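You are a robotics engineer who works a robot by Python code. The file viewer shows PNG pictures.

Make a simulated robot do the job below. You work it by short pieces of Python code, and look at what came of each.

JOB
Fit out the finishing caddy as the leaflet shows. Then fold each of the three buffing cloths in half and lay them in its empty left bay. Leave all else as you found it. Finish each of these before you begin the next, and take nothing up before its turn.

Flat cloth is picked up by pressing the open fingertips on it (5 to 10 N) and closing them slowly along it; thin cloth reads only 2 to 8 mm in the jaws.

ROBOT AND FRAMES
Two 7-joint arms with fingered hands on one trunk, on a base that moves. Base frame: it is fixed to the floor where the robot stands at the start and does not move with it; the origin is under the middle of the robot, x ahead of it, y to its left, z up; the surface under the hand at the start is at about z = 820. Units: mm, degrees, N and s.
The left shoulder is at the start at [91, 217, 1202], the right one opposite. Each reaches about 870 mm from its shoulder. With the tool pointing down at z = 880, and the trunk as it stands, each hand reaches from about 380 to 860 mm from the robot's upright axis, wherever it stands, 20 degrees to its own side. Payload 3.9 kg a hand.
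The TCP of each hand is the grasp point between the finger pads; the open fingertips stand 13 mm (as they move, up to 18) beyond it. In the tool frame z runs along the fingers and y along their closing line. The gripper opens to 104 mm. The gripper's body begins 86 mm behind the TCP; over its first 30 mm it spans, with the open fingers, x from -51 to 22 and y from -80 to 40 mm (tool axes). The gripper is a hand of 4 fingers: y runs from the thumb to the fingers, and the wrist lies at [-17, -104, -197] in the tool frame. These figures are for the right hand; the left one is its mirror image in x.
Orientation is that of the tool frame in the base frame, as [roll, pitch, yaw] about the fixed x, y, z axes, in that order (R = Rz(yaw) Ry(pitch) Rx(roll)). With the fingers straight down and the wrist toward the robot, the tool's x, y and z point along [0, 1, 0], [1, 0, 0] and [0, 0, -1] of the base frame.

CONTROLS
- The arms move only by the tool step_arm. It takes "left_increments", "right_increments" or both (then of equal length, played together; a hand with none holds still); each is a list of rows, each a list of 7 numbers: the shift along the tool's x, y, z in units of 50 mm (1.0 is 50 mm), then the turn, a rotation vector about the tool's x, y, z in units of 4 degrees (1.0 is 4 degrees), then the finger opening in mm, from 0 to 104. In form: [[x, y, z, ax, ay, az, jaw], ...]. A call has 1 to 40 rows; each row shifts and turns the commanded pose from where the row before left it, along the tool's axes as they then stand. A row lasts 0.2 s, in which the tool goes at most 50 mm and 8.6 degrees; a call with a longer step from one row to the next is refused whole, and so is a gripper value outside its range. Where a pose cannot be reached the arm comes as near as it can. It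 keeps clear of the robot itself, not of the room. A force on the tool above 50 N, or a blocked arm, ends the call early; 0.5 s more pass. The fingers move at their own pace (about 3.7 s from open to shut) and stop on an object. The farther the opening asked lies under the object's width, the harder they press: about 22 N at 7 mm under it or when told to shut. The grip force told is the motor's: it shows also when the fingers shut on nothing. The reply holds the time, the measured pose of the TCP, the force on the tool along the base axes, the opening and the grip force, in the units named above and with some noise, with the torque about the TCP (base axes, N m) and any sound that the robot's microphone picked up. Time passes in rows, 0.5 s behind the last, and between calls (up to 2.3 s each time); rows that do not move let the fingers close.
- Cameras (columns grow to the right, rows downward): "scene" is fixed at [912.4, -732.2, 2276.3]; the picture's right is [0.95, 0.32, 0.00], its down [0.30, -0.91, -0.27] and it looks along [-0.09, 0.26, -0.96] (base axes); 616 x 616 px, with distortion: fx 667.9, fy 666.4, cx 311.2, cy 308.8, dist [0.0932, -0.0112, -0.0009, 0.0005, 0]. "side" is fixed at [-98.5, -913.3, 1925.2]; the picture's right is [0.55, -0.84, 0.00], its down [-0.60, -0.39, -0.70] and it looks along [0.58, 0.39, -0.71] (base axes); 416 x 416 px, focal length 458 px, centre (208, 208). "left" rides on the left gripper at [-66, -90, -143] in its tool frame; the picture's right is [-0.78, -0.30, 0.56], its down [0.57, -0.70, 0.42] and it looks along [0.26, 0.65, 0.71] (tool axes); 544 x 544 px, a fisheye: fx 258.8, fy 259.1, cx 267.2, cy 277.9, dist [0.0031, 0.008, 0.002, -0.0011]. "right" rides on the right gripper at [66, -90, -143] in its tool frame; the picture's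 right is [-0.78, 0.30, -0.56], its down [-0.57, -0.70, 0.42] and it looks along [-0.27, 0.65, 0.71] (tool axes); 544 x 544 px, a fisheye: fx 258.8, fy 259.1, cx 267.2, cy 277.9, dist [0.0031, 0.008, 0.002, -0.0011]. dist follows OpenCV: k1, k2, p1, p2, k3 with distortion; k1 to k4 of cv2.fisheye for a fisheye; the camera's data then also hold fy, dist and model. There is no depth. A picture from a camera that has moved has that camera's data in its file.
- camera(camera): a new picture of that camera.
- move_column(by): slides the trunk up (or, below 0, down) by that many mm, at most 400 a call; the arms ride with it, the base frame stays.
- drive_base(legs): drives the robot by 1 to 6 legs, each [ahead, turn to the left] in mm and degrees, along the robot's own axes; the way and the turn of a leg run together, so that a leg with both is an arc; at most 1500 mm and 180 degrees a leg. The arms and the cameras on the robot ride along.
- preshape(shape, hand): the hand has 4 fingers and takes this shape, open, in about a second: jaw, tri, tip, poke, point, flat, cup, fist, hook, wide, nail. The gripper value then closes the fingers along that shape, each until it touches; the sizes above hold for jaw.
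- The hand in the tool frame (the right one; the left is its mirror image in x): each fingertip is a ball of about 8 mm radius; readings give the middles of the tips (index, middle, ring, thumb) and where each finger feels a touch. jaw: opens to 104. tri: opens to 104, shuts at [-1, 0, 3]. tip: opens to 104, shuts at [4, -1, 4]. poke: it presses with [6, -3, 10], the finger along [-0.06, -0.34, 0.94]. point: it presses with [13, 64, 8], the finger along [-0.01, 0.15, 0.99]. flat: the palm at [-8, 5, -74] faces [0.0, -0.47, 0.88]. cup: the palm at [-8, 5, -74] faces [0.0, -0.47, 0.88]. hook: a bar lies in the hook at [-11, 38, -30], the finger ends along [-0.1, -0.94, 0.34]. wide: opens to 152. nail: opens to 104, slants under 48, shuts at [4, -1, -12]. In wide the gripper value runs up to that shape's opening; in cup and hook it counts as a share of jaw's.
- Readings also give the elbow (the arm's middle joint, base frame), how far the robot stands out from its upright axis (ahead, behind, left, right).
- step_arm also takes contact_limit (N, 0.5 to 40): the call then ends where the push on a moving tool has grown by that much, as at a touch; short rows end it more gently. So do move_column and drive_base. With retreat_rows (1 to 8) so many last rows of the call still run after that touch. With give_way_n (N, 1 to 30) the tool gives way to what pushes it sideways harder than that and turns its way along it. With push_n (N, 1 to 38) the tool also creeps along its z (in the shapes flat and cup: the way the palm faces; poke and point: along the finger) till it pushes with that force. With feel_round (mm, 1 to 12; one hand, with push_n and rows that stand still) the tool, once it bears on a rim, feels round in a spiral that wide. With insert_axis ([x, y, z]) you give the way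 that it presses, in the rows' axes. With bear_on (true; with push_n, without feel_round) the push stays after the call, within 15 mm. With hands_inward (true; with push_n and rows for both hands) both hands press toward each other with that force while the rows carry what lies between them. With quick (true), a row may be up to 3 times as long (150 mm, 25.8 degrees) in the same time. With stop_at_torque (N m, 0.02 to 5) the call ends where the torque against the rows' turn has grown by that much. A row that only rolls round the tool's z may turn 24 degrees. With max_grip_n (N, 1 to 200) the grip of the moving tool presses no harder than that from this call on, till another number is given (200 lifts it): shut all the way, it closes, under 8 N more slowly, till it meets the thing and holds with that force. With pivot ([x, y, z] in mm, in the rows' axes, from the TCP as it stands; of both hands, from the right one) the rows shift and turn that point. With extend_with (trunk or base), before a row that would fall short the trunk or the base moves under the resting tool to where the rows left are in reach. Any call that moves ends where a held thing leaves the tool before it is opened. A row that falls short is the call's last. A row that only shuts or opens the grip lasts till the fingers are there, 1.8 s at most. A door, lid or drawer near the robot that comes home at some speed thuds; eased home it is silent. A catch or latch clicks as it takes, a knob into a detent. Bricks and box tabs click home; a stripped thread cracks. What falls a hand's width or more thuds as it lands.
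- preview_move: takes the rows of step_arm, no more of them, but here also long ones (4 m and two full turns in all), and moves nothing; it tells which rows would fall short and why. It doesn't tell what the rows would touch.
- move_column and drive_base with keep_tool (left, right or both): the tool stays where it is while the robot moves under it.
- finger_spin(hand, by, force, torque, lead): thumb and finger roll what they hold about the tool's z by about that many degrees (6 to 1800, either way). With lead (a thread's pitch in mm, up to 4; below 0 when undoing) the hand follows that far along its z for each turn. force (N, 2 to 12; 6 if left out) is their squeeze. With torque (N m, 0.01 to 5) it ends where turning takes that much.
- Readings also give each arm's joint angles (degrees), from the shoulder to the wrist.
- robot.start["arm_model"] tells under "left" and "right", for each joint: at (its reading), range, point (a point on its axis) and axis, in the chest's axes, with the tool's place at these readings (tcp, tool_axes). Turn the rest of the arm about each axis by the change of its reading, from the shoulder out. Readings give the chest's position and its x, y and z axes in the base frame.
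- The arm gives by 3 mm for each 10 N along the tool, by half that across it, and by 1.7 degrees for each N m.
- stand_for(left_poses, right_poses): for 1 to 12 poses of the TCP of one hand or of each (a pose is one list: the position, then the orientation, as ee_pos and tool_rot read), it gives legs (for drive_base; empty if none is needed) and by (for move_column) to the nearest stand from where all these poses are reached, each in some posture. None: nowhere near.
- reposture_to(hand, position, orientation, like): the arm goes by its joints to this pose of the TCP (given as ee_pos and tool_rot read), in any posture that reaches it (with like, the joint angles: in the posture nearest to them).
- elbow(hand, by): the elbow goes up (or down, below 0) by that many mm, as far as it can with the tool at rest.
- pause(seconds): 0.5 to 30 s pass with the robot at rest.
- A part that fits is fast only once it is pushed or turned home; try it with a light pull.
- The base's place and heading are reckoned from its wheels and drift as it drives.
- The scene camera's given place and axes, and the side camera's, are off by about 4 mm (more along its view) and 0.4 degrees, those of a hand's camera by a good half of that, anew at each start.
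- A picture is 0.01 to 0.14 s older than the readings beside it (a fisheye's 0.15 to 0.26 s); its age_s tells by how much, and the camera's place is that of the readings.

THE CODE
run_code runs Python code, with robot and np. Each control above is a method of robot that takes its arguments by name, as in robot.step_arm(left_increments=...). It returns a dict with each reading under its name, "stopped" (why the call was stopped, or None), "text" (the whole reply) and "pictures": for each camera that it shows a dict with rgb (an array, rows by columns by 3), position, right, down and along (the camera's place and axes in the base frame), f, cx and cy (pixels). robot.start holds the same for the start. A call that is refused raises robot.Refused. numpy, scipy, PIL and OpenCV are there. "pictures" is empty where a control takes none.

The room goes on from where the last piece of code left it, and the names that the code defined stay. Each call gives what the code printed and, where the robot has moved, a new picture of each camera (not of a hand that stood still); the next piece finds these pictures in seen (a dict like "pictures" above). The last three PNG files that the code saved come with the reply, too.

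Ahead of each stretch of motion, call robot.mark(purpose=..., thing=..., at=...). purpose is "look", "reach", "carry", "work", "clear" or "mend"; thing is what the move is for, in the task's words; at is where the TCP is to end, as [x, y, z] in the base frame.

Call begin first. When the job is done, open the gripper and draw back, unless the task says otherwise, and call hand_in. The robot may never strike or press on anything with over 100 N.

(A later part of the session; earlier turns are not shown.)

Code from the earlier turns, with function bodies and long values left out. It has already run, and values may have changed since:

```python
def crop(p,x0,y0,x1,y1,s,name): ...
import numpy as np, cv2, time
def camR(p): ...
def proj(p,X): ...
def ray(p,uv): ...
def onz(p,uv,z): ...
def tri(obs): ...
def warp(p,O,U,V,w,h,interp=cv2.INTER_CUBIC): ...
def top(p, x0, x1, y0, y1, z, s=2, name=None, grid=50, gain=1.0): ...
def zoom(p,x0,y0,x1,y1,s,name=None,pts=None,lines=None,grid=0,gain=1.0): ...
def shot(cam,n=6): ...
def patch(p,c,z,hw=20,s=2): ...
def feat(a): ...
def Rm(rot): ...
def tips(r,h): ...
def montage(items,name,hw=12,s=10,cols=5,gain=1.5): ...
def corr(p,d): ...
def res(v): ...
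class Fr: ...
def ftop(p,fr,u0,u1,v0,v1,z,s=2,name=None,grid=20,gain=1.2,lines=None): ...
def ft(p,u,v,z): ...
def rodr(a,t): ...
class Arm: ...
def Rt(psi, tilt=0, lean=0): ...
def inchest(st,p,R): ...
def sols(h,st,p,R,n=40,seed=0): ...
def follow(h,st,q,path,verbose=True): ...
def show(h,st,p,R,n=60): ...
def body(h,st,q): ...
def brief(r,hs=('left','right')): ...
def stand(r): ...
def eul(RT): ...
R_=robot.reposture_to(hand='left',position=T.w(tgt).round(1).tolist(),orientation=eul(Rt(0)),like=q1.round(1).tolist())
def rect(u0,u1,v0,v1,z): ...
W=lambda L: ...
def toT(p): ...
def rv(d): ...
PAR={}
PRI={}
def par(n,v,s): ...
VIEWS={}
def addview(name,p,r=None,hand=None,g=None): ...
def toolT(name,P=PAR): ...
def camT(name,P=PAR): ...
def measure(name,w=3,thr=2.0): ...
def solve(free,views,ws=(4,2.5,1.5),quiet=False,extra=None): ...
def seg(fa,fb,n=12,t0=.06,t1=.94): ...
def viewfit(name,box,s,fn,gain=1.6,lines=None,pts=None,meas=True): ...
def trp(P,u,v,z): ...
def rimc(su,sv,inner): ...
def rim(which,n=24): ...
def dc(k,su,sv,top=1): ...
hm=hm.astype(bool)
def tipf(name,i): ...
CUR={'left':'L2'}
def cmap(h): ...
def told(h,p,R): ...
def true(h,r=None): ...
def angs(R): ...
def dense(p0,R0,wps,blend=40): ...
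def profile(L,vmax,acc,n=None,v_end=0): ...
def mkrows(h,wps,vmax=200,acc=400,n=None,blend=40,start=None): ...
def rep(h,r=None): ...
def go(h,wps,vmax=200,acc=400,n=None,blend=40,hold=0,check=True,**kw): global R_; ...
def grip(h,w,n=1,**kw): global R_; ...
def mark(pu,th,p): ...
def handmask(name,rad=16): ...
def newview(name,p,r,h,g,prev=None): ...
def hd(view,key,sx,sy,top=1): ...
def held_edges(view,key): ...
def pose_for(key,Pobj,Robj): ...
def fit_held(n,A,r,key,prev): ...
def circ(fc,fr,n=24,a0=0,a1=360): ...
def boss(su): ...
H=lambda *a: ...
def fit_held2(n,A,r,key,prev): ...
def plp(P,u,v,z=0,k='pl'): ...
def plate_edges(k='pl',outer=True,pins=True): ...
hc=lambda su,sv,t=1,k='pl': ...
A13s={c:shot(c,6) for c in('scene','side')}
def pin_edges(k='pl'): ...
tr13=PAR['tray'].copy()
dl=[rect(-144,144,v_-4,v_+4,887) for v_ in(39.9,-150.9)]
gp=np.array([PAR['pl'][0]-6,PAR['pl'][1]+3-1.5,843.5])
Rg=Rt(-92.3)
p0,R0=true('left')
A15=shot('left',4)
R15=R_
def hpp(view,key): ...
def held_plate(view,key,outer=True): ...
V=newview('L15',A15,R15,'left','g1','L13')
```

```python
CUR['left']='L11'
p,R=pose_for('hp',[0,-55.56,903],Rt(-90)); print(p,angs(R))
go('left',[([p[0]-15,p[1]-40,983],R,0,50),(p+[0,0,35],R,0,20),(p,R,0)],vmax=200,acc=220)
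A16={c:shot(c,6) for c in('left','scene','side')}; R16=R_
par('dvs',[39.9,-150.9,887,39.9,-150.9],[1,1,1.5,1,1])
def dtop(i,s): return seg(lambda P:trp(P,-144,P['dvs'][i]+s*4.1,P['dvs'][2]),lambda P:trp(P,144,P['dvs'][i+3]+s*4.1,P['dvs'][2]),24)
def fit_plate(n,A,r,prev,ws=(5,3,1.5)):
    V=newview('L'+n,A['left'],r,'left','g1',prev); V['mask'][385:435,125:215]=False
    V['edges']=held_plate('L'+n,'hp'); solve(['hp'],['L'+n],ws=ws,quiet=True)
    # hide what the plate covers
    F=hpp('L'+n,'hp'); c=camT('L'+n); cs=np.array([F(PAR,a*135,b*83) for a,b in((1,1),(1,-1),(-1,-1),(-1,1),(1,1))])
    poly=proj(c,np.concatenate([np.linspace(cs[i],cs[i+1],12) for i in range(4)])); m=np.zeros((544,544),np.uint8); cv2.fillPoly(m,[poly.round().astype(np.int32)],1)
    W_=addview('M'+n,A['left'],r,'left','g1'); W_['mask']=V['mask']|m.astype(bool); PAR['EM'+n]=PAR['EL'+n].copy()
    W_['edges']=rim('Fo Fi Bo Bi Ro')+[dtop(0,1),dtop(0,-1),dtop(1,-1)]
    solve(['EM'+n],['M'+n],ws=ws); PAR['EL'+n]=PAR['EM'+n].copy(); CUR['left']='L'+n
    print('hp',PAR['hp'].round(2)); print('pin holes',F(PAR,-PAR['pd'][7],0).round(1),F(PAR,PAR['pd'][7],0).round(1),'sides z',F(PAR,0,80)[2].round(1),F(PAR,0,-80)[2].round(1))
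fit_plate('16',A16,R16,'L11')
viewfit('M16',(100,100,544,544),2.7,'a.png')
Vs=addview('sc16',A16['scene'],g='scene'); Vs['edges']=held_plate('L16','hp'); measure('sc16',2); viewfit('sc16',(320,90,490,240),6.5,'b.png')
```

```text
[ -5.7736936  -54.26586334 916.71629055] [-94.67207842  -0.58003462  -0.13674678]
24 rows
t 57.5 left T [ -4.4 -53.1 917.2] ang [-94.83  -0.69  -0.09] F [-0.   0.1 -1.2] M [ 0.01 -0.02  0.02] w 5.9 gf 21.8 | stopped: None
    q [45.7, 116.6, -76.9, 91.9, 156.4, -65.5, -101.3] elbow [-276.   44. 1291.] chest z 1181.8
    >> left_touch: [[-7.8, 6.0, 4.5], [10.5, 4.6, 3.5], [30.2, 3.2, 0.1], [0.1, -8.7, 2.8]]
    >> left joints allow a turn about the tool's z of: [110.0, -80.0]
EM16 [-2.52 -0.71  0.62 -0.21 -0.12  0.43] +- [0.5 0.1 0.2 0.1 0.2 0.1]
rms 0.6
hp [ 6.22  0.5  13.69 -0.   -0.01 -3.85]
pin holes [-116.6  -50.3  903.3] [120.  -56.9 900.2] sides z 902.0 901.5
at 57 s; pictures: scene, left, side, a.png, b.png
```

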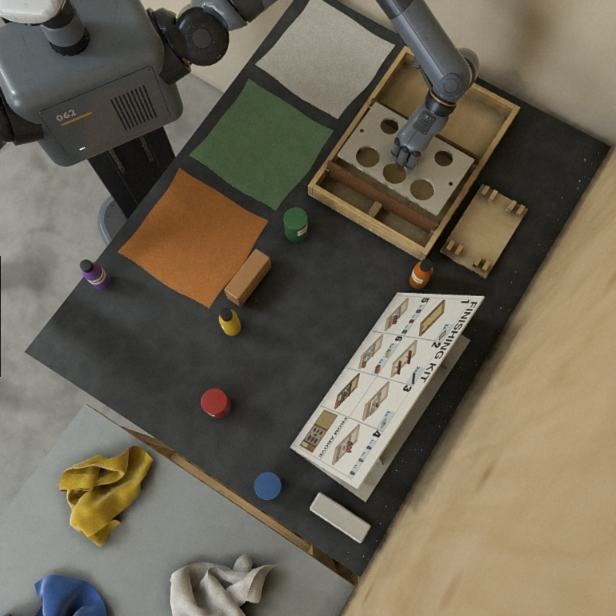

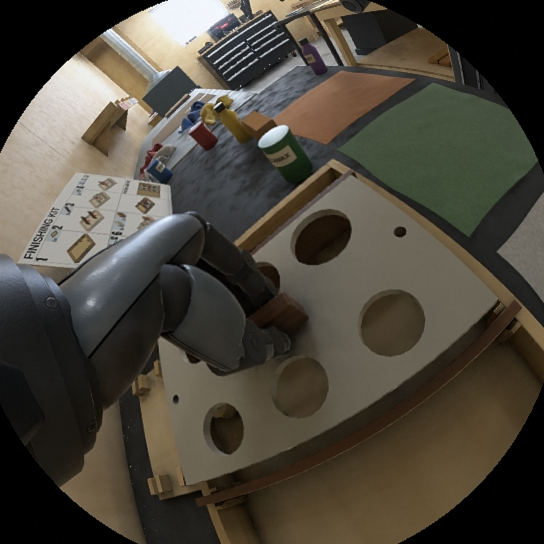

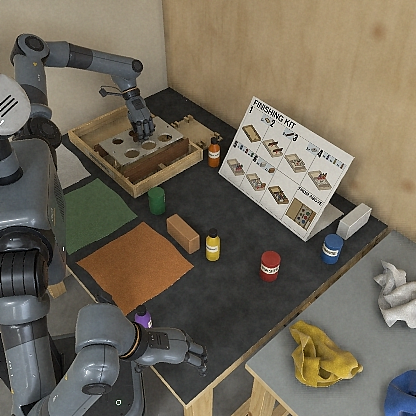

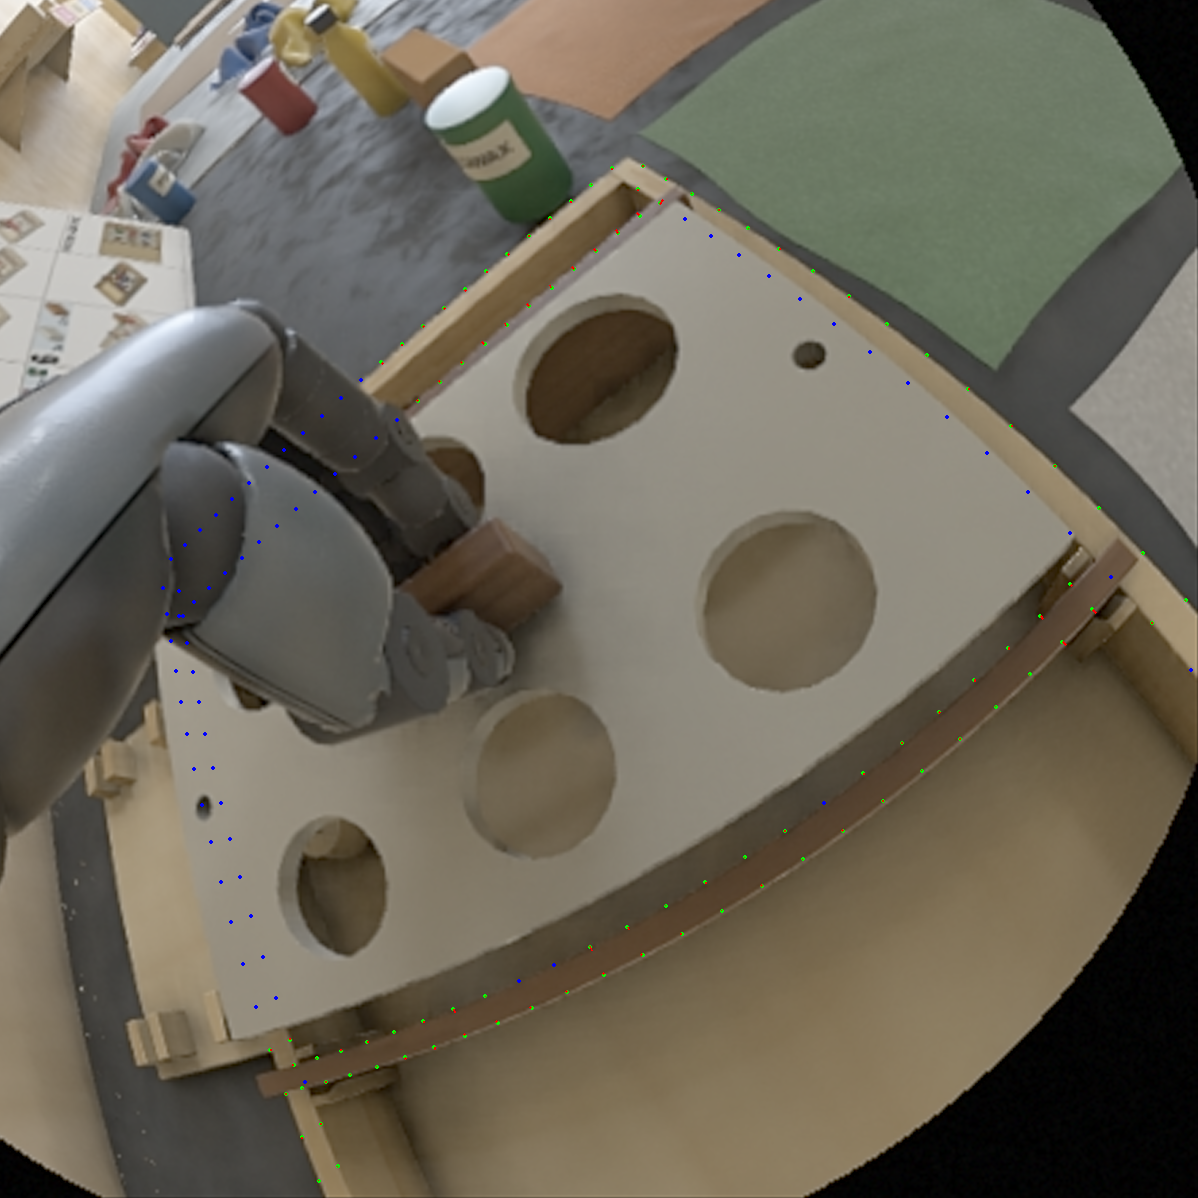

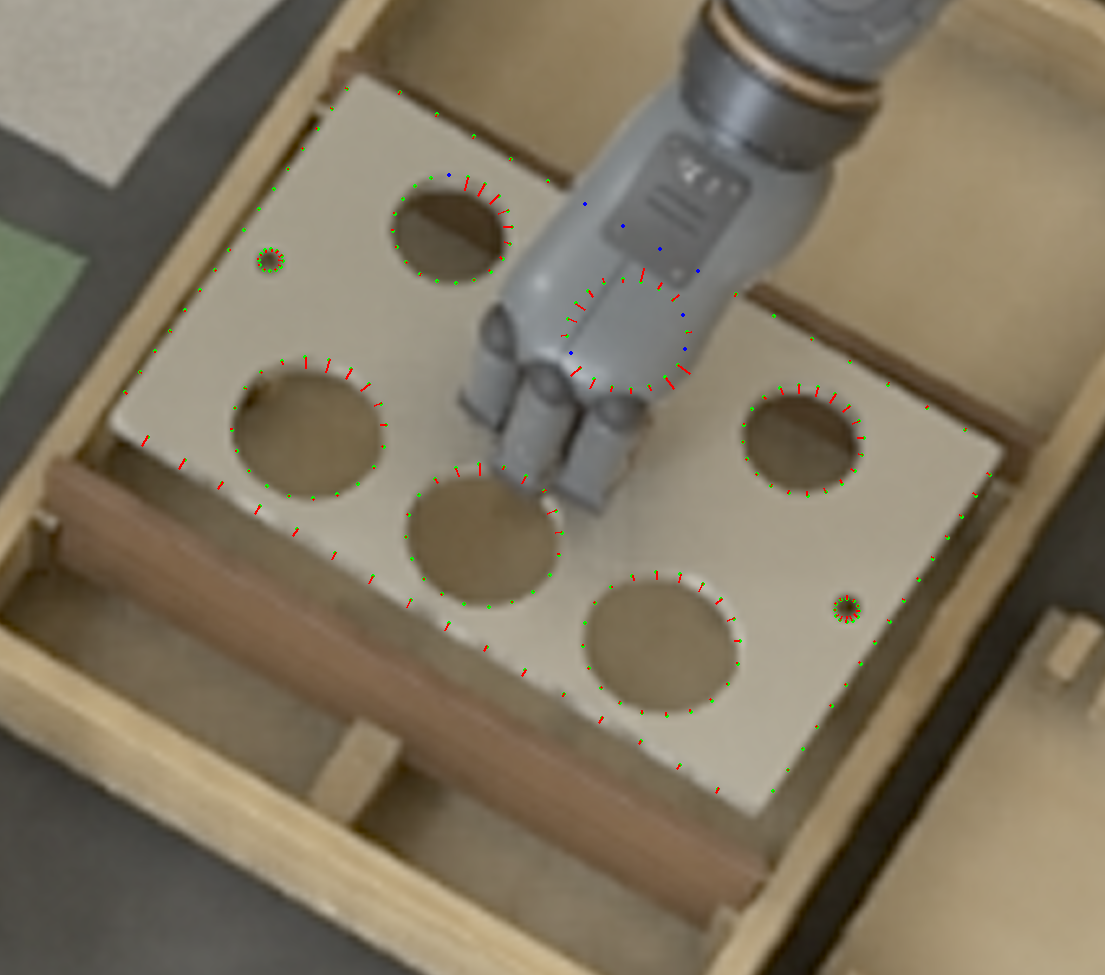

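```python
print('peg tip',tri([(camT('L8'),(333.7,167)),(camT('L12'),(509,319)),(camT('L5'),(359,203.3))]),tri([(camT('L12'),(204,512)),(camT('L3'),(303,439.5)),(camT('L2'),(311,362.5))]))
p,R=pose_for('hp',[0,-55.56,878],Rt(-90)); print(p,angs(R))
go('left',[(p+[0,0,15],R,0,5),(p,R,0)],vmax=50,acc=120)
A17={c:shot(c,6) for c in('left','scene','side')}; R17=R_
fit_plate('17',A17,R17,'L16',ws=(3,2,1.5))
viewfit('M17',(100,100,544,544),2.7,'a.png')
Vs=addview('sc17',A17['scene'],g='scene'); Vs['edges']=held_plate('L17','hp'); measure('sc17',2); viewfit('sc17',(320,90,490,240),6.5,'b.png')
zoom(A17['left'],375,210,425,255,14,'c.png',gain=1.8)
```

```text
peg tip (array([-117.38437785,  -53.83006738,  870.19646362]), [0.5, 0.3, 0.4]) (array([119.08420551, -54.23224631, 866.96980952]), [0.2, 0.4, 0.5])
[ -6.17455391 -54.64623198 891.68487859] [-93.85409265   0.00743482   0.00291415]
5 rows
t 58.7 left T [ -5.7 -55.2 892.3] ang [-93.93  -0.17   0.  ] F [-0.3  0.3 -1.9] M [-0.05 -0.03  0.04] w 5.9 gf 22.3 | stopped: None
    q [44.4, 115.2, -78.4, 92.3, 157.6, -61.5, -102.8] elbow [-271.   44. 1285.] chest z 1181.8
    >> left_touch: [[-7.8, 5.6, 4.5], [11.0, 5.5, 3.8], [30.3, 2.7, 0.5], [0.3, -8.9, 3.0]]
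    >> left joints allow a turn about the tool's z of: [120.0, -90.0]
EM17 [-3.27 -0.88  2.85 -0.32 -0.43  0.59] +- [0.3 0.1 0.2 0.1 0.2 0.1]
rms 0.6
hp [ 6.08  0.73 13.73  0.13 -0.07 -3.94]
pin holes [-118.7  -56.9  880.7] [118.  -56.1 881. ] sides z 880.9 880.8
at 59 s; pictures: scene, left, side, a.png, b.png, c.png
```

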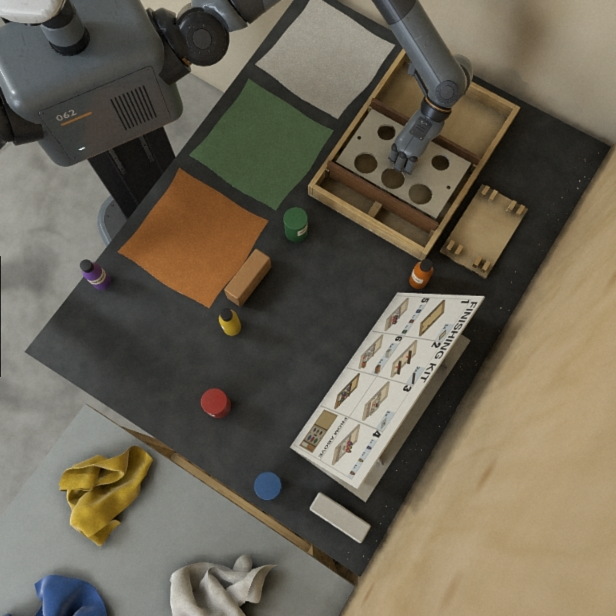

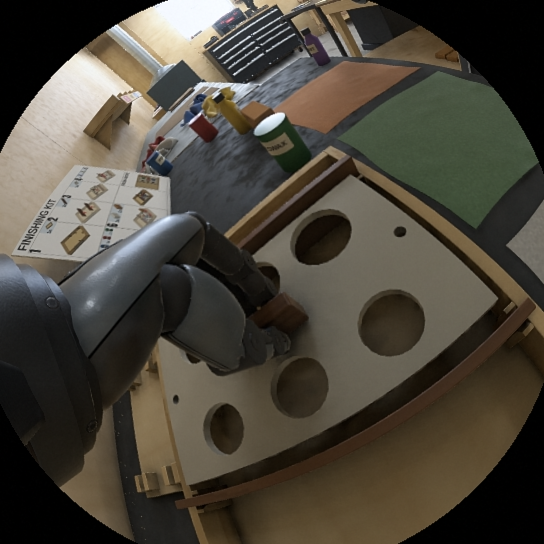

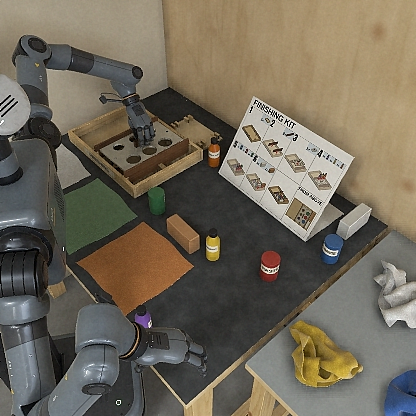

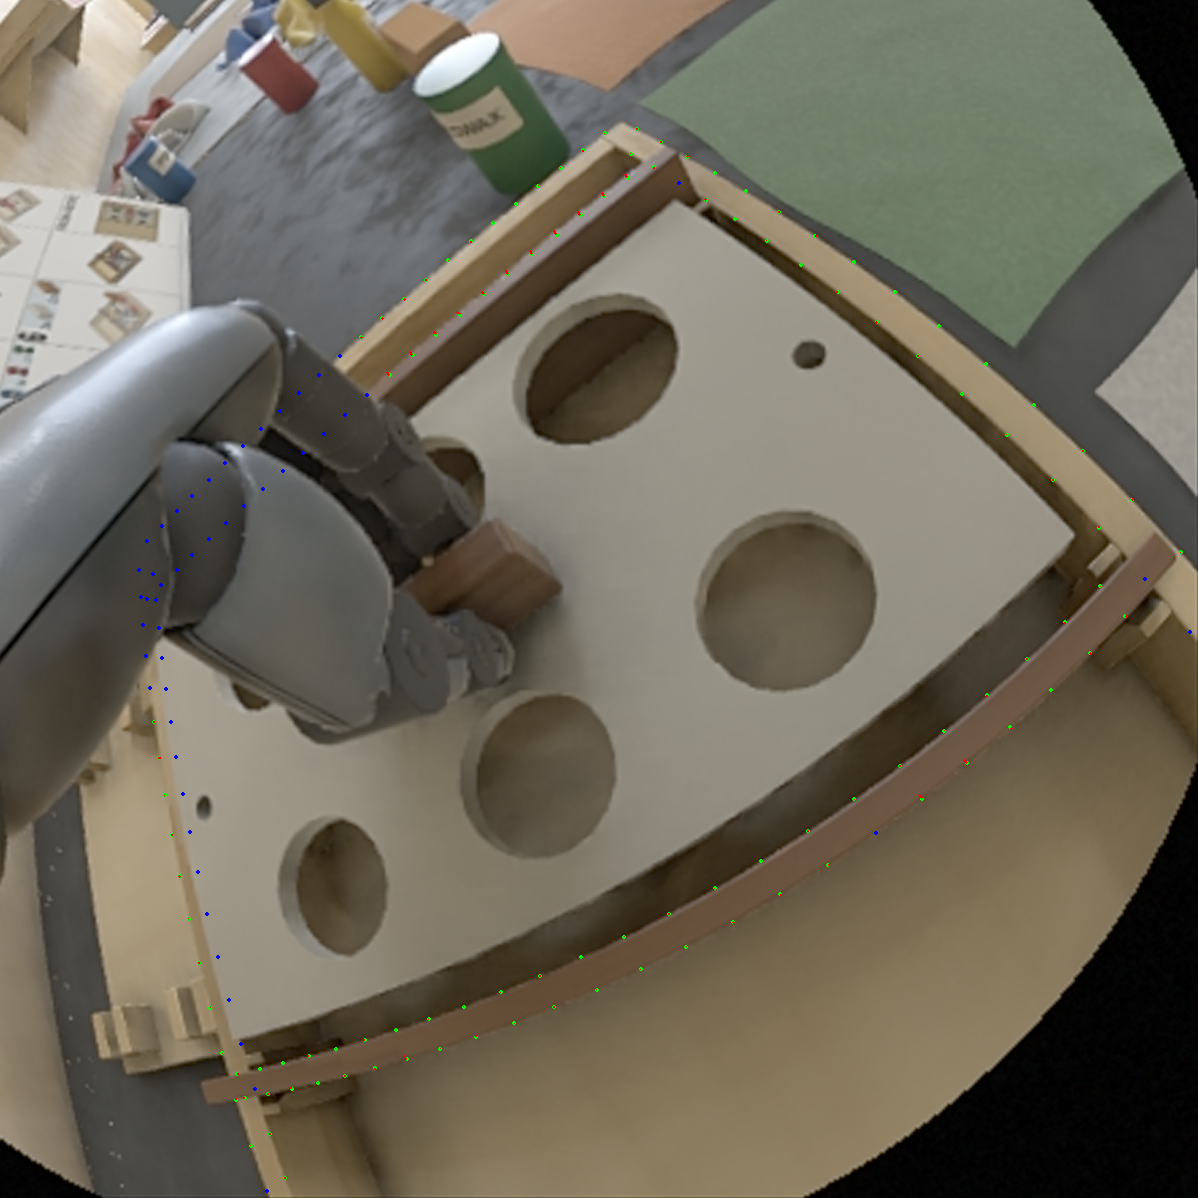

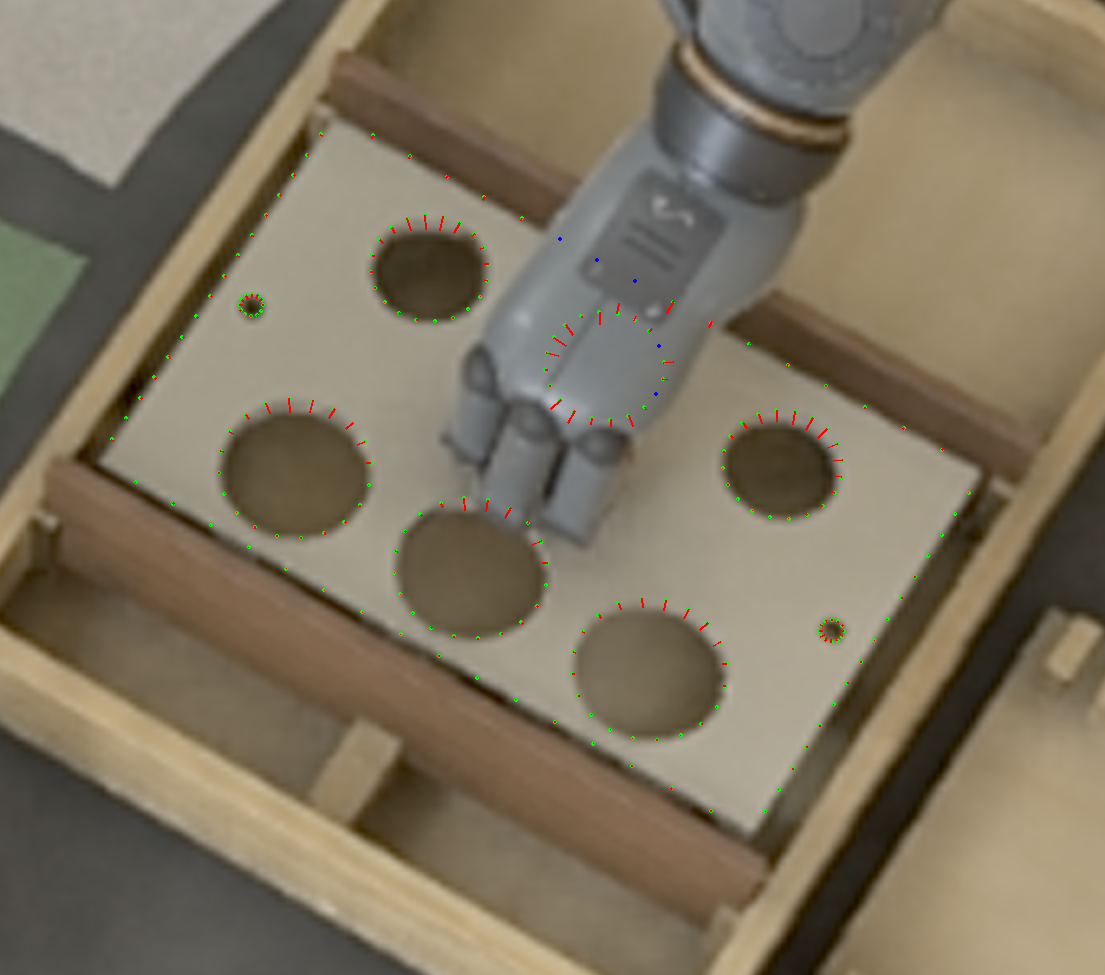

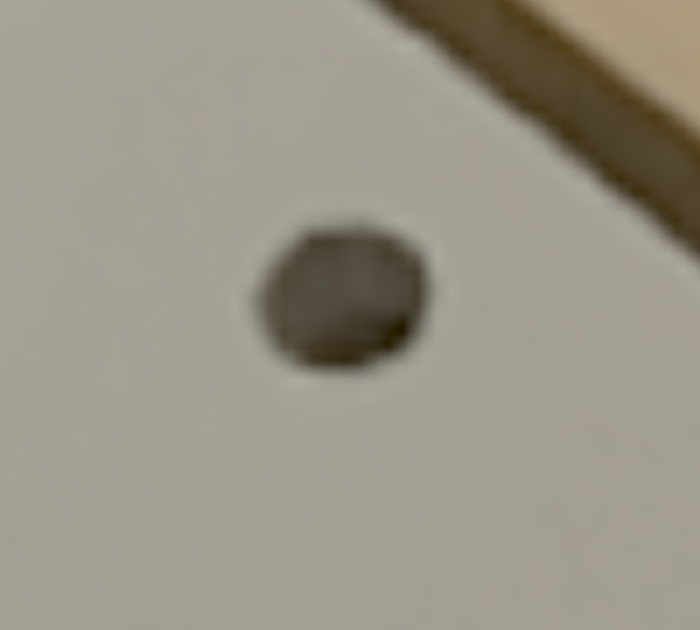

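```python
p,R=pose_for('hp',[0,-55.2,877],Rt(-90))
go('left',[(p,R,0,1),(p+[0,0,-13],R,0)],vmax=22,acc=100,contact_limit=2.5)
A18=shot('left',4)
zoom(A18,375,210,425,255,14,'c.png',gain=1.8); zoom(A18,150,375,200,420,14,'b.png',gain=1.8)
```

```text
5 rows
t 60.0 left T [ -5.8 -53.6 877.4] ang [-93.77   0.25  -0.09] F [ 0.   0.2 -1.5] M [-0.03  0.01 -0.01] w 5.9 gf 21.9 | stopped: None
    q [43.5, 113.2, -79.3, 90.8, 158.1, -60.3, -104.5] elbow [-263.   43. 1278.] chest z 1181.8
    >> left_touch: [[-7.7, 5.6, 3.6], [11.4, 4.8, 4.3], [29.5, 3.3, 1.6], [-0.3, -8.7, 2.5]]
    >> left joints allow a turn about the tool's z of: [120.0, -90.0]
at 60 s; pictures: scene, left, side, c.png, b.png
```

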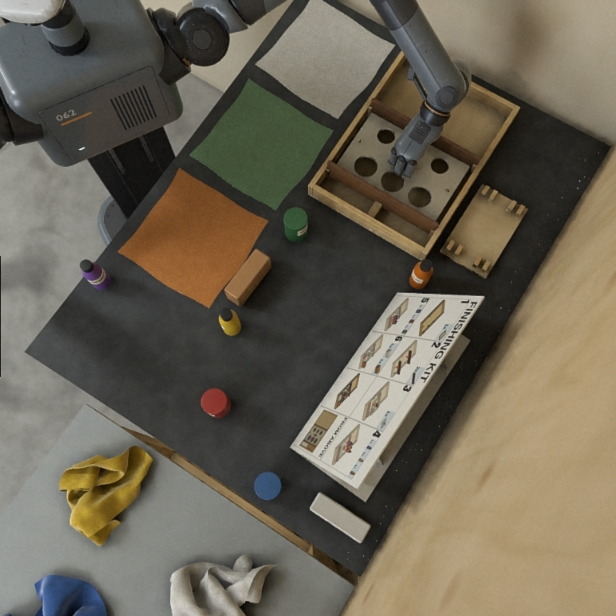

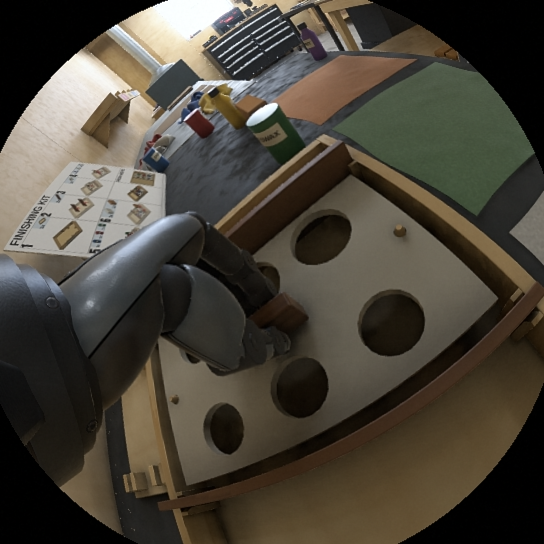

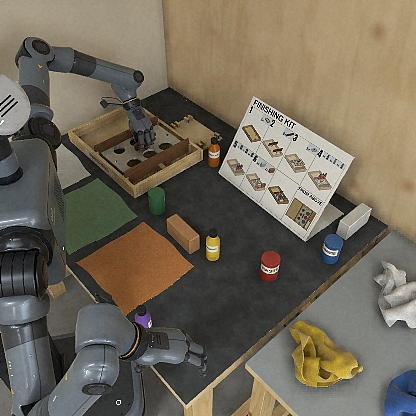

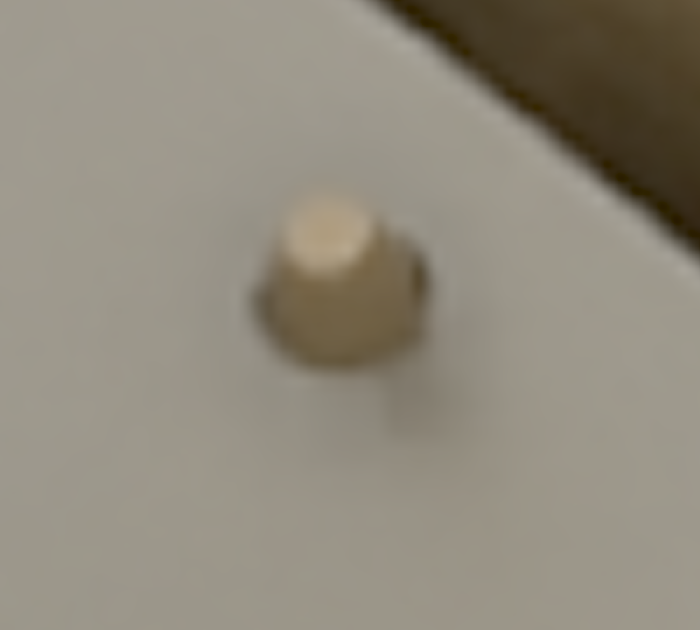

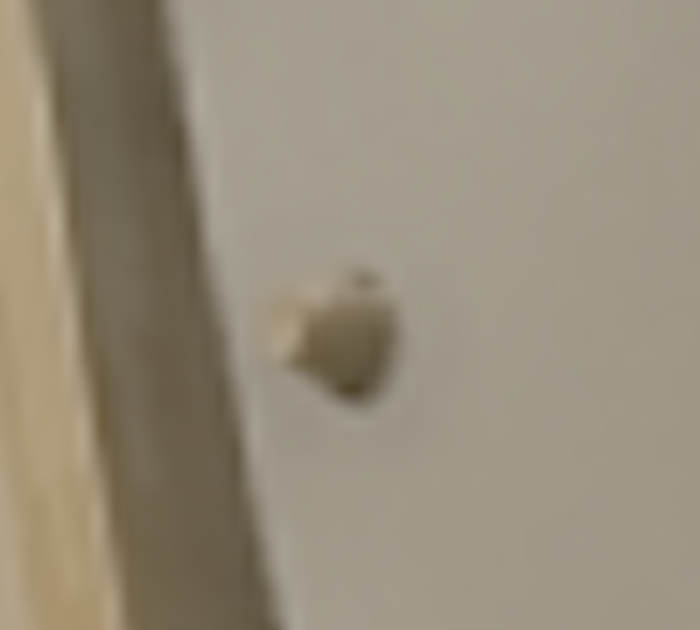

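```python
p,R=pose_for('hp',[0,-55.2,846],Rt(-90))
go('left',[(p,R,0)],vmax=22,acc=150,contact_limit=6)
A19={c:shot(c,5) for c in('left',)}; R19=R_
fit_plate('19',A19,R19,'L17',ws=(3,2,1.5))
ZT=820.8
CY={'purple':(-430,-651),'yellow':(-125,-582),'orange':(170,-262),'blue':(137,-821),'red':(-48,-740),'green':(-129,-311)}
for k,c_ in CY.items(): par(k,c_,[6,6])
par('bot',[19.5,78,12,108,92],[2,6,2,6,6])   # body radius, shoulder height, cap radius, top, cap bottom
par('tin',[25.5,74],[2,4])
def sil(fc,fr,fz0,fz1,side,n=8):
    def f(P,c):
        C=np.array(fc(P),float)[:2]; r=fr(P); d=c['position'][:2]-C; L=np.linalg.norm(d); a=np.arctan2(d[1],d[0])+side*np.arccos(min(r/L,1))
        z=np.linspace(fz0(P),fz1(P),n); return np.c_[np.full(n,C[0]+r*np.cos(a)),np.full(n,C[1]+r*np.sin(a)),z],np.tile([0,0,1.],(n,1))
    return (f,)
def arc(fc,fr,fz,mid,half,n=12):
    def f(P,c):
        C=np.array(fc(P),float)[:2]; r=fr(P); d=c['position'][:2]-C; a=np.arctan2(d[1],d[0])+np.radians(mid+np.linspace(-half,half,n))
        return np.c_[C[0]+r*np.cos(a),C[1]+r*np.sin(a),np.full(n,fz(P))],np.c_[-np.sin(a),np.cos(a),0*a]
    return (f,)
def cyl_edges(k,base=True,sides=True,zb=ZT,zlo=6):
    fc=lambda P:P[k]
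    if k in('blue','red','green'):
        r=lambda P:P['tin'][0]; E=[arc(fc,r,lambda P:zb+P['tin'][1],180,100,14)]
        if sides: E+=[sil(fc,r,lambda P:zb+zlo,lambda P:zb+P['tin'][1]-5,s) for s in(1,-1)]
    else:
        r=lambda P:P['bot'][0]; E=[arc(fc,lambda P:P['bot'][2],lambda P:zb+P['bot'][3],180,100,10)]
        if sides: E+=[sil(fc,r,lambda P:zb+zlo,lambda P:zb+72,s) for s in(1,-1)]+[sil(fc,lambda P:P['bot'][2],lambda P:zb+P['bot'][3]-13,lambda P:zb+P['bot'][3]-3,s,4) for s in(1,-1)]
    if base: E.append(arc(fc,r,lambda P:zb+1,0,60,8))
    return E
def sub(name,src,edges):
    V=dict(VIEWS[src]); V['edges']=edges; V['pts']=[]; V['meas']=None; VIEWS[name]=V
    if V['hand']: PAR['E'+name]=PAR['E'+src].copy(); PRI['E'+name]=PRI['E'+src]
    return name
vs=[sub('c1','sc0',sum([cyl_edges(k,sides=k in('purple','orange','green','yellow'),base=k!='blue') for k in CY],[])),sub('c2','sd0',sum([cyl_edges(k) for k in CY],[])),
 sub('c3','L1',sum([cyl_edges(k) for k in('blue','red','orange')],[])),sub('c4','L2',cyl_edges('orange')),sub('c5','L3',cyl_edges('orange')),sub('c6','L11',cyl_edges('green')),sub('c7','L0',cyl_edges('green')+cyl_edges('orange')),
 sub('c8','L15',cyl_edges('yellow')+cyl_edges('purple',base=False))]
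solve(list(CY)+['bot','tin'],vs,ws=(3,2,1.5))
viewfit('c5',(460,140,544,290),7,'a.png'); viewfit('c6',(270,125,365,225),9,'b.png'); viewfit('c2',(125,130,375,345),5,'c.png')
```

```text
5 rows
t 61.5 left T [ -6.3 -54.1 868.7] ang [-93.77   0.25   0.01] F [-0.1  0.2 -0.2] M [-0.   -0.03  0.03] w 5.9 gf 22.1 | stopped: stopped in row 5 (left hand): the force on the tool changed by as much as was asked; the commanded pose now lies on the row's line, as far along as the tool got
    q [42.9, 112.1, -79.5, 90.2, 158.3, -59.6, -105.2] elbow [-260.   41. 1273.] chest z 1181.7
    >> left_touch: [[-7.5, 6.2, 4.0], [11.5, 5.3, 4.3], [29.9, 3.3, 1.5], [0.5, -8.7, 3.1]]
    >> left joints allow a turn about the tool's z of: [120.0, -90.0]
    >> stopped in row 5 (left hand): the force on the tool changed by as much as was asked; the commanded pose now lies on the row's line, as far along as the tool got
EM19 [-0.57 -0.76  1.93 -0.38  0.45  0.59] +- [0.3 0.1 0.1 0.1 0.1 0.1]
rms 0.62
hp [ 6.12  0.91 13.67 -0.01 -0.2  -3.83]
pin holes [-116.1  -55.5  855.8] [120.6 -55.2 852.4] sides z 854.0 854.2
purple [-431.41 -651.17] +- [0.2 0.1]
yellow [-124.66 -581.44] +- [0.2 0.1]
orange [ 170.55 -262.36] +- [0.1 0.1]
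blue [ 135.51 -822.23] +- [0.3 0.2]
red [ -49.39 -742.42] +- [0.2 0.2]
green [-128.71 -311.21] +- [0.1 0.2]
bot [ 20.13  78.    12.12 113.44  92.  ] +- [0.1 6.  0.1 0.2 6. ]
tin [26.07 79.15] +- [0.1 0.3]
rms 0.59
at 62 s; pictures: scene, left, side, a.png, b.png, c.png
```

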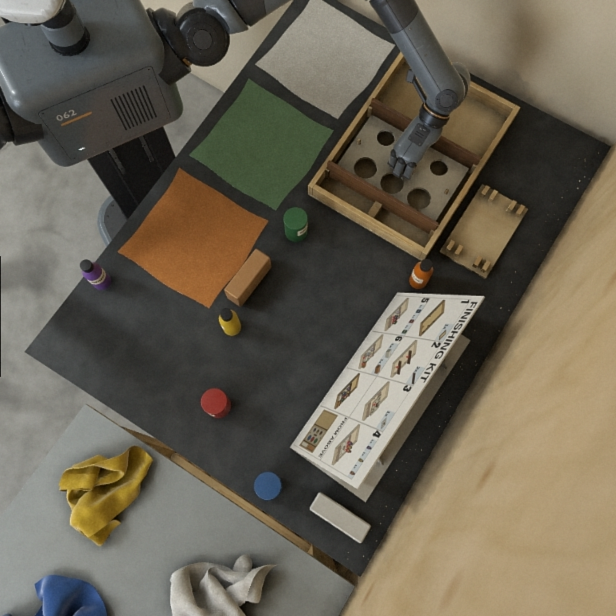

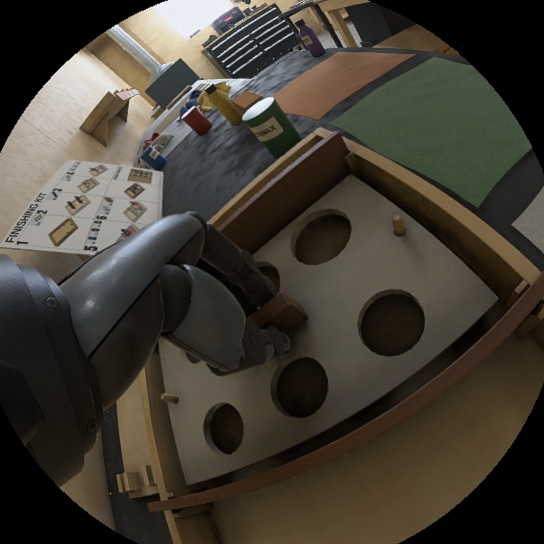

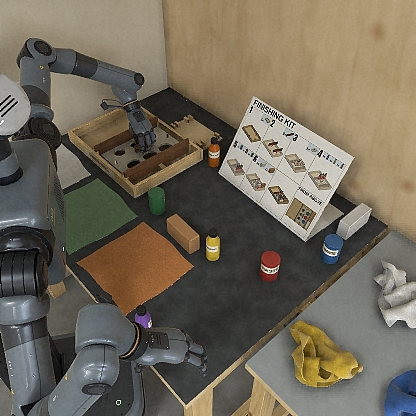

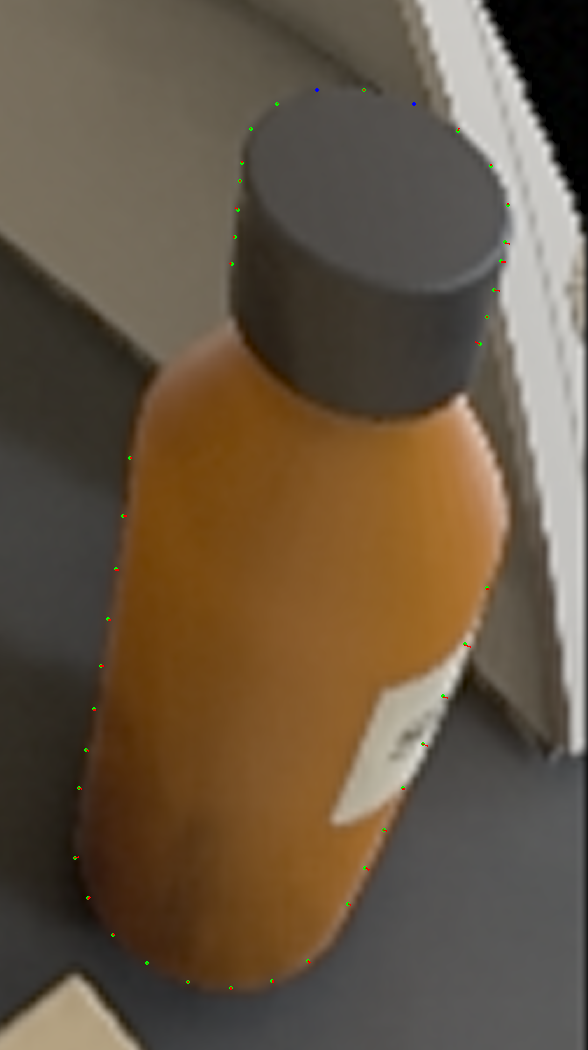

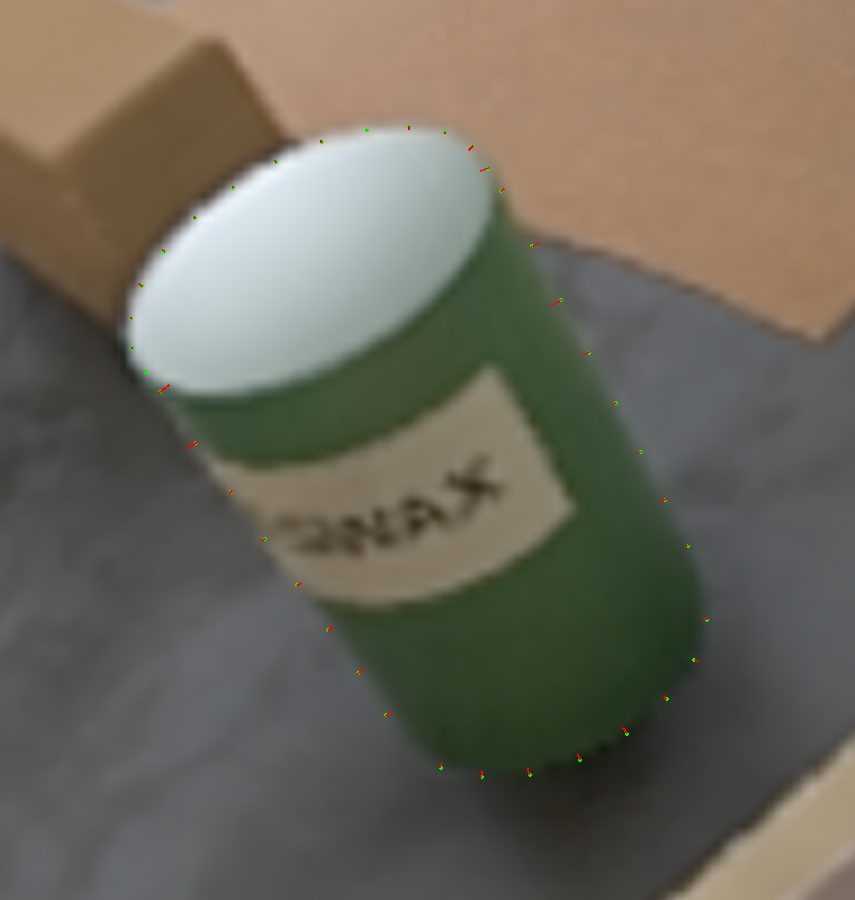

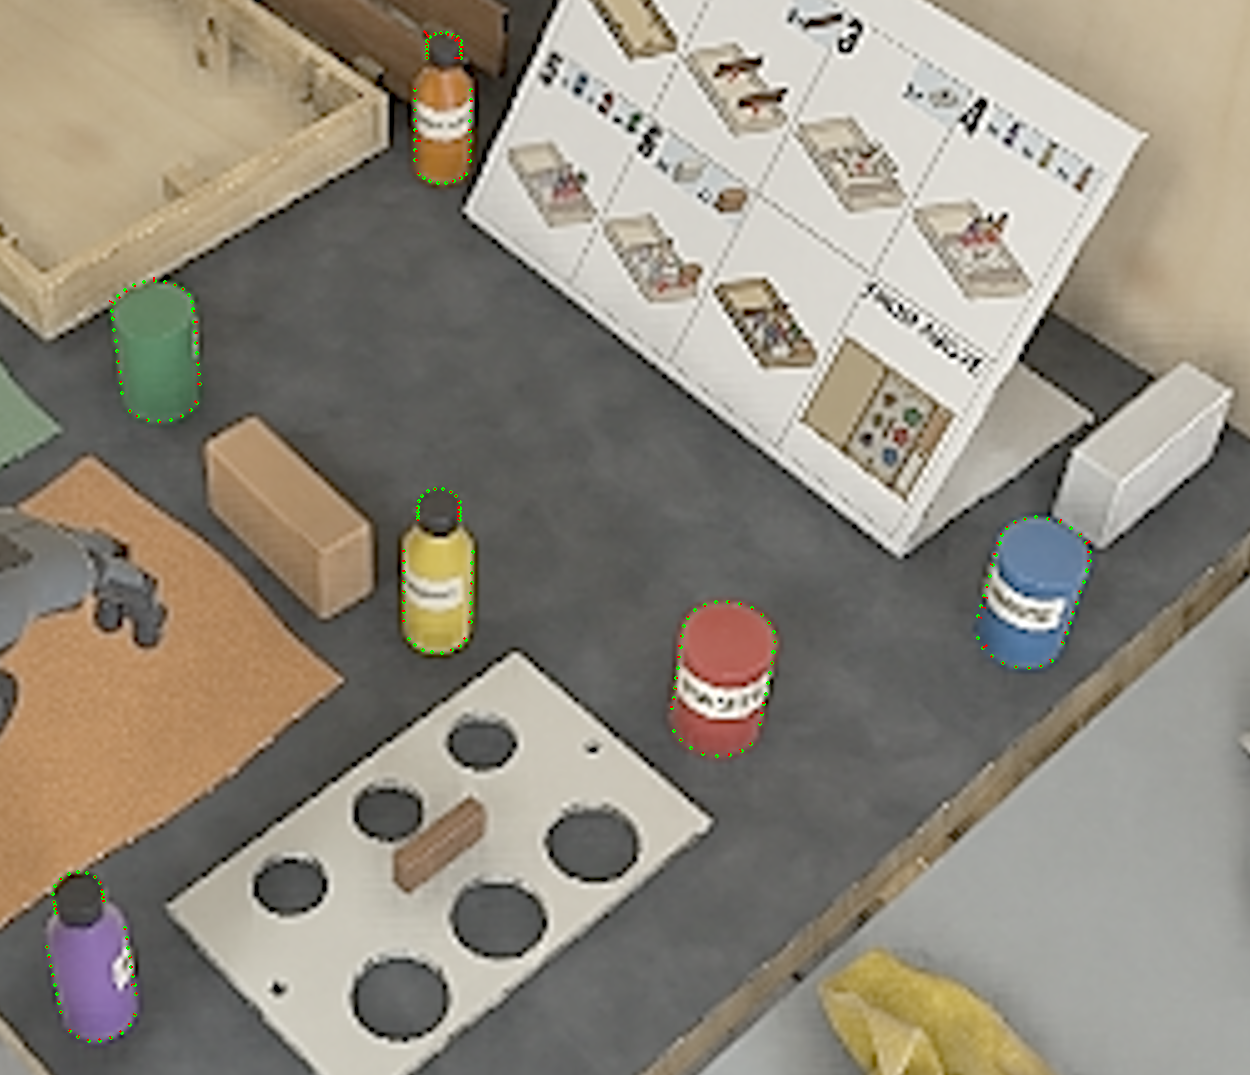

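```python
CUR['left']='L17'
p0,R0=true('left')
mark('clear','hole plate',p0+[0,0,110]); grip('left',30)
p0,R0=true('left')
go('left',[(p0+[0,0,60],R0,50,25),(p0+[-25,-45,125],R0,70)],vmax=200,acc=400)
A20={c:shot(c,5) for c in('left',)}; R20=R_
gb=np.array([*PAR['purple'],894])
mark('reach','purple bottle',gb)
R_=robot.preshape(shape='tri',hand='left'); rep('left'); print(R_['left_fingertips'])
```

```text
t 63.2 left T [ -6.2 -54.1 867.6] ang [-93.77   0.25   0.01] F [-0.8 -0.2  0.1] M [ 0.05 -0.1   0.06] w 28.9 gf 0.1 | stopped: None
    q [42.8, 112.0, -79.6, 90.1, 158.3, -59.5, -105.3] elbow [-260.   41. 1273.] chest z 1181.8
    >> left_mean force: [-0.45, 0.06, 1.0]
    >> right_mean force: [-0.05, -0.15, -0.23]
    >> left joints allow a turn about the tool's z of: [120.0, -90.0]
    tips [[-8.5, 23.1, 3.7], [11.2, 22.7, 3.8], [31.2, 23.1, -0.2], [-1.0, -23.3, 3.8]]
7 rows
t 65.0 left T [-31.9 -98.5 993.6] ang [-93.77   0.25   0.11] F [0.  0.  0.1] M [ 0.02 -0.01 -0.01] w 71.8 gf 0.1 | stopped: None
    q [47.7, 128.6, -69.1, 107.0, 156.6, -64.6, -89.9] elbow [-325.   45. 1330.] chest z 1181.9
    >> left joints allow a turn about the tool's z of: [130.0, -50.0]
t 65.9 left T [-31.5 -98.3 993.1] ang [-93.77   0.25   0.01] F [-0.   0.1  0.1] M [-0.01 -0.01  0.  ] w 101.4 gf 0.0 | stopped: None
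    q [47.7, 128.5, -69.2, 106.8, 156.7, -64.6, -90.0] elbow [-324.   45. 1330.] chest z 1181.9
[[-12.3, 58.3, 3.4], [11.2, 60.1, 3.7], [30.1, -6.6, -49.7], [0.0, -58.1, 1.7]]
at 66 s; pictures: scene, left, side
```

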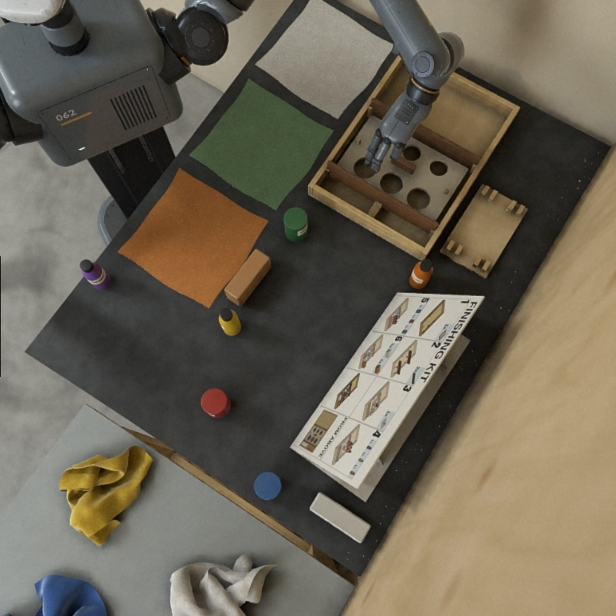

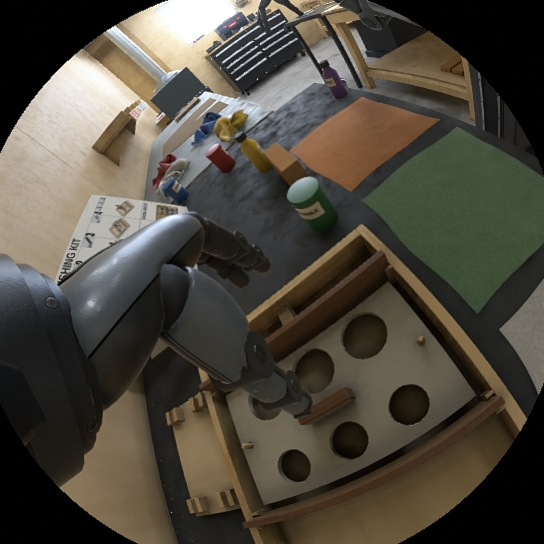

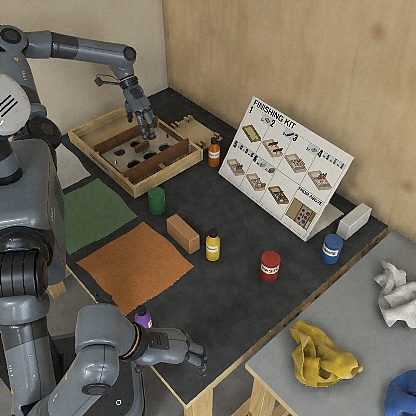

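```python
par('ps',[0,-55.4,0,853.3],[1,1,.4,1.5])
A20b={c:shot(c,6) for c in('left','scene','side')}; R20b=R_
V=newview('L20',A20b['left'],R20b,'left','g1','L17'); V['mask']|=hm
V['edges']=rim('Fo Fi Bo Bi Ro')+plate_edges('ps',outer=True)+[dtop(0,1),dtop(0,-1),dtop(1,-1)]
solve(['EL20'],['L20'],ws=(4,2),quiet=True); solve(['EL20','ps','dvs'],['L20'],ws=(2,1.5))
viewfit('L20',(180,200,544,544),3.2,'a.png')
CUR['left']='L13'
p0,R0=true('left')
go('left',[([-250,-450,1000],Rt(-95),62,100),(gb+[0,0,106],Rt(-95),62,40),(gb+[0,0,62],Rt(-95),62)],vmax=240,acc=350)
A21=shot('left'); R21=R_
```

```text
EL20 [-2.77 -0.45  1.4  -0.21 -0.25  0.49] +- [0.4 0.6 0.3 0.1 0.1 0.1]
ps [  0.2  -55.56  -0.18 853.03] +- [0.2 0.4 0.1 0.3]
dvs [  40.99 -151.35  887.8    40.49 -150.94] +- [0.6 0.7 1.  0.6 0.9]
rms 0.4
left hand would fall short: row 7, 8, 9, 10, 11, 12, 13, 14, 15, 16, 17 (row 7: joint 4, 5 at its end (1 is at the shoulder); short by 9.0 mm and 0.0 degrees; another posture of the arm reaches the last pose; with extend_with the robot looks for a place from which the rows are in reach)
left fingertips at the last pose, as now bent (base frame): [[299.0, -486.0, 950.0], [320.0, -496.0, 949.0], [360.0, -439.0, 1002.0], [350.0, -380.0, 951.0]]
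Traceback (most recent call last):
  File "code48", line 10, in <module>
    go('left',[([-250,-450,1000],Rt(-95),62,100),(gb+[0,0,106],Rt(-95),62,40),(gb+[0,0,62],Rt(-95),62)],vmax=240,acc=350)
    ~~^^^^^^^^^^^^^^^^^^^^^^^^^^^^^^^^^^^^^^^^^^^^^^^^^^^^^^^^^^^^^^^^^^^^^^^^^^^^^^^^^^^^^^^^^^^^^^^^^^^^^^^^^^^^^^^^^^^
  File "code23", line 56, in go
    if not pv['text'].startswith('every row'): print(pv['text']); raise SystemExit('not moved')
                                                                  ^^^^^^^^^^^^^^^^^^^^^^^^^^^^^
SystemExit: not moved
at 66 s; pictures: scene, side, a.png
```

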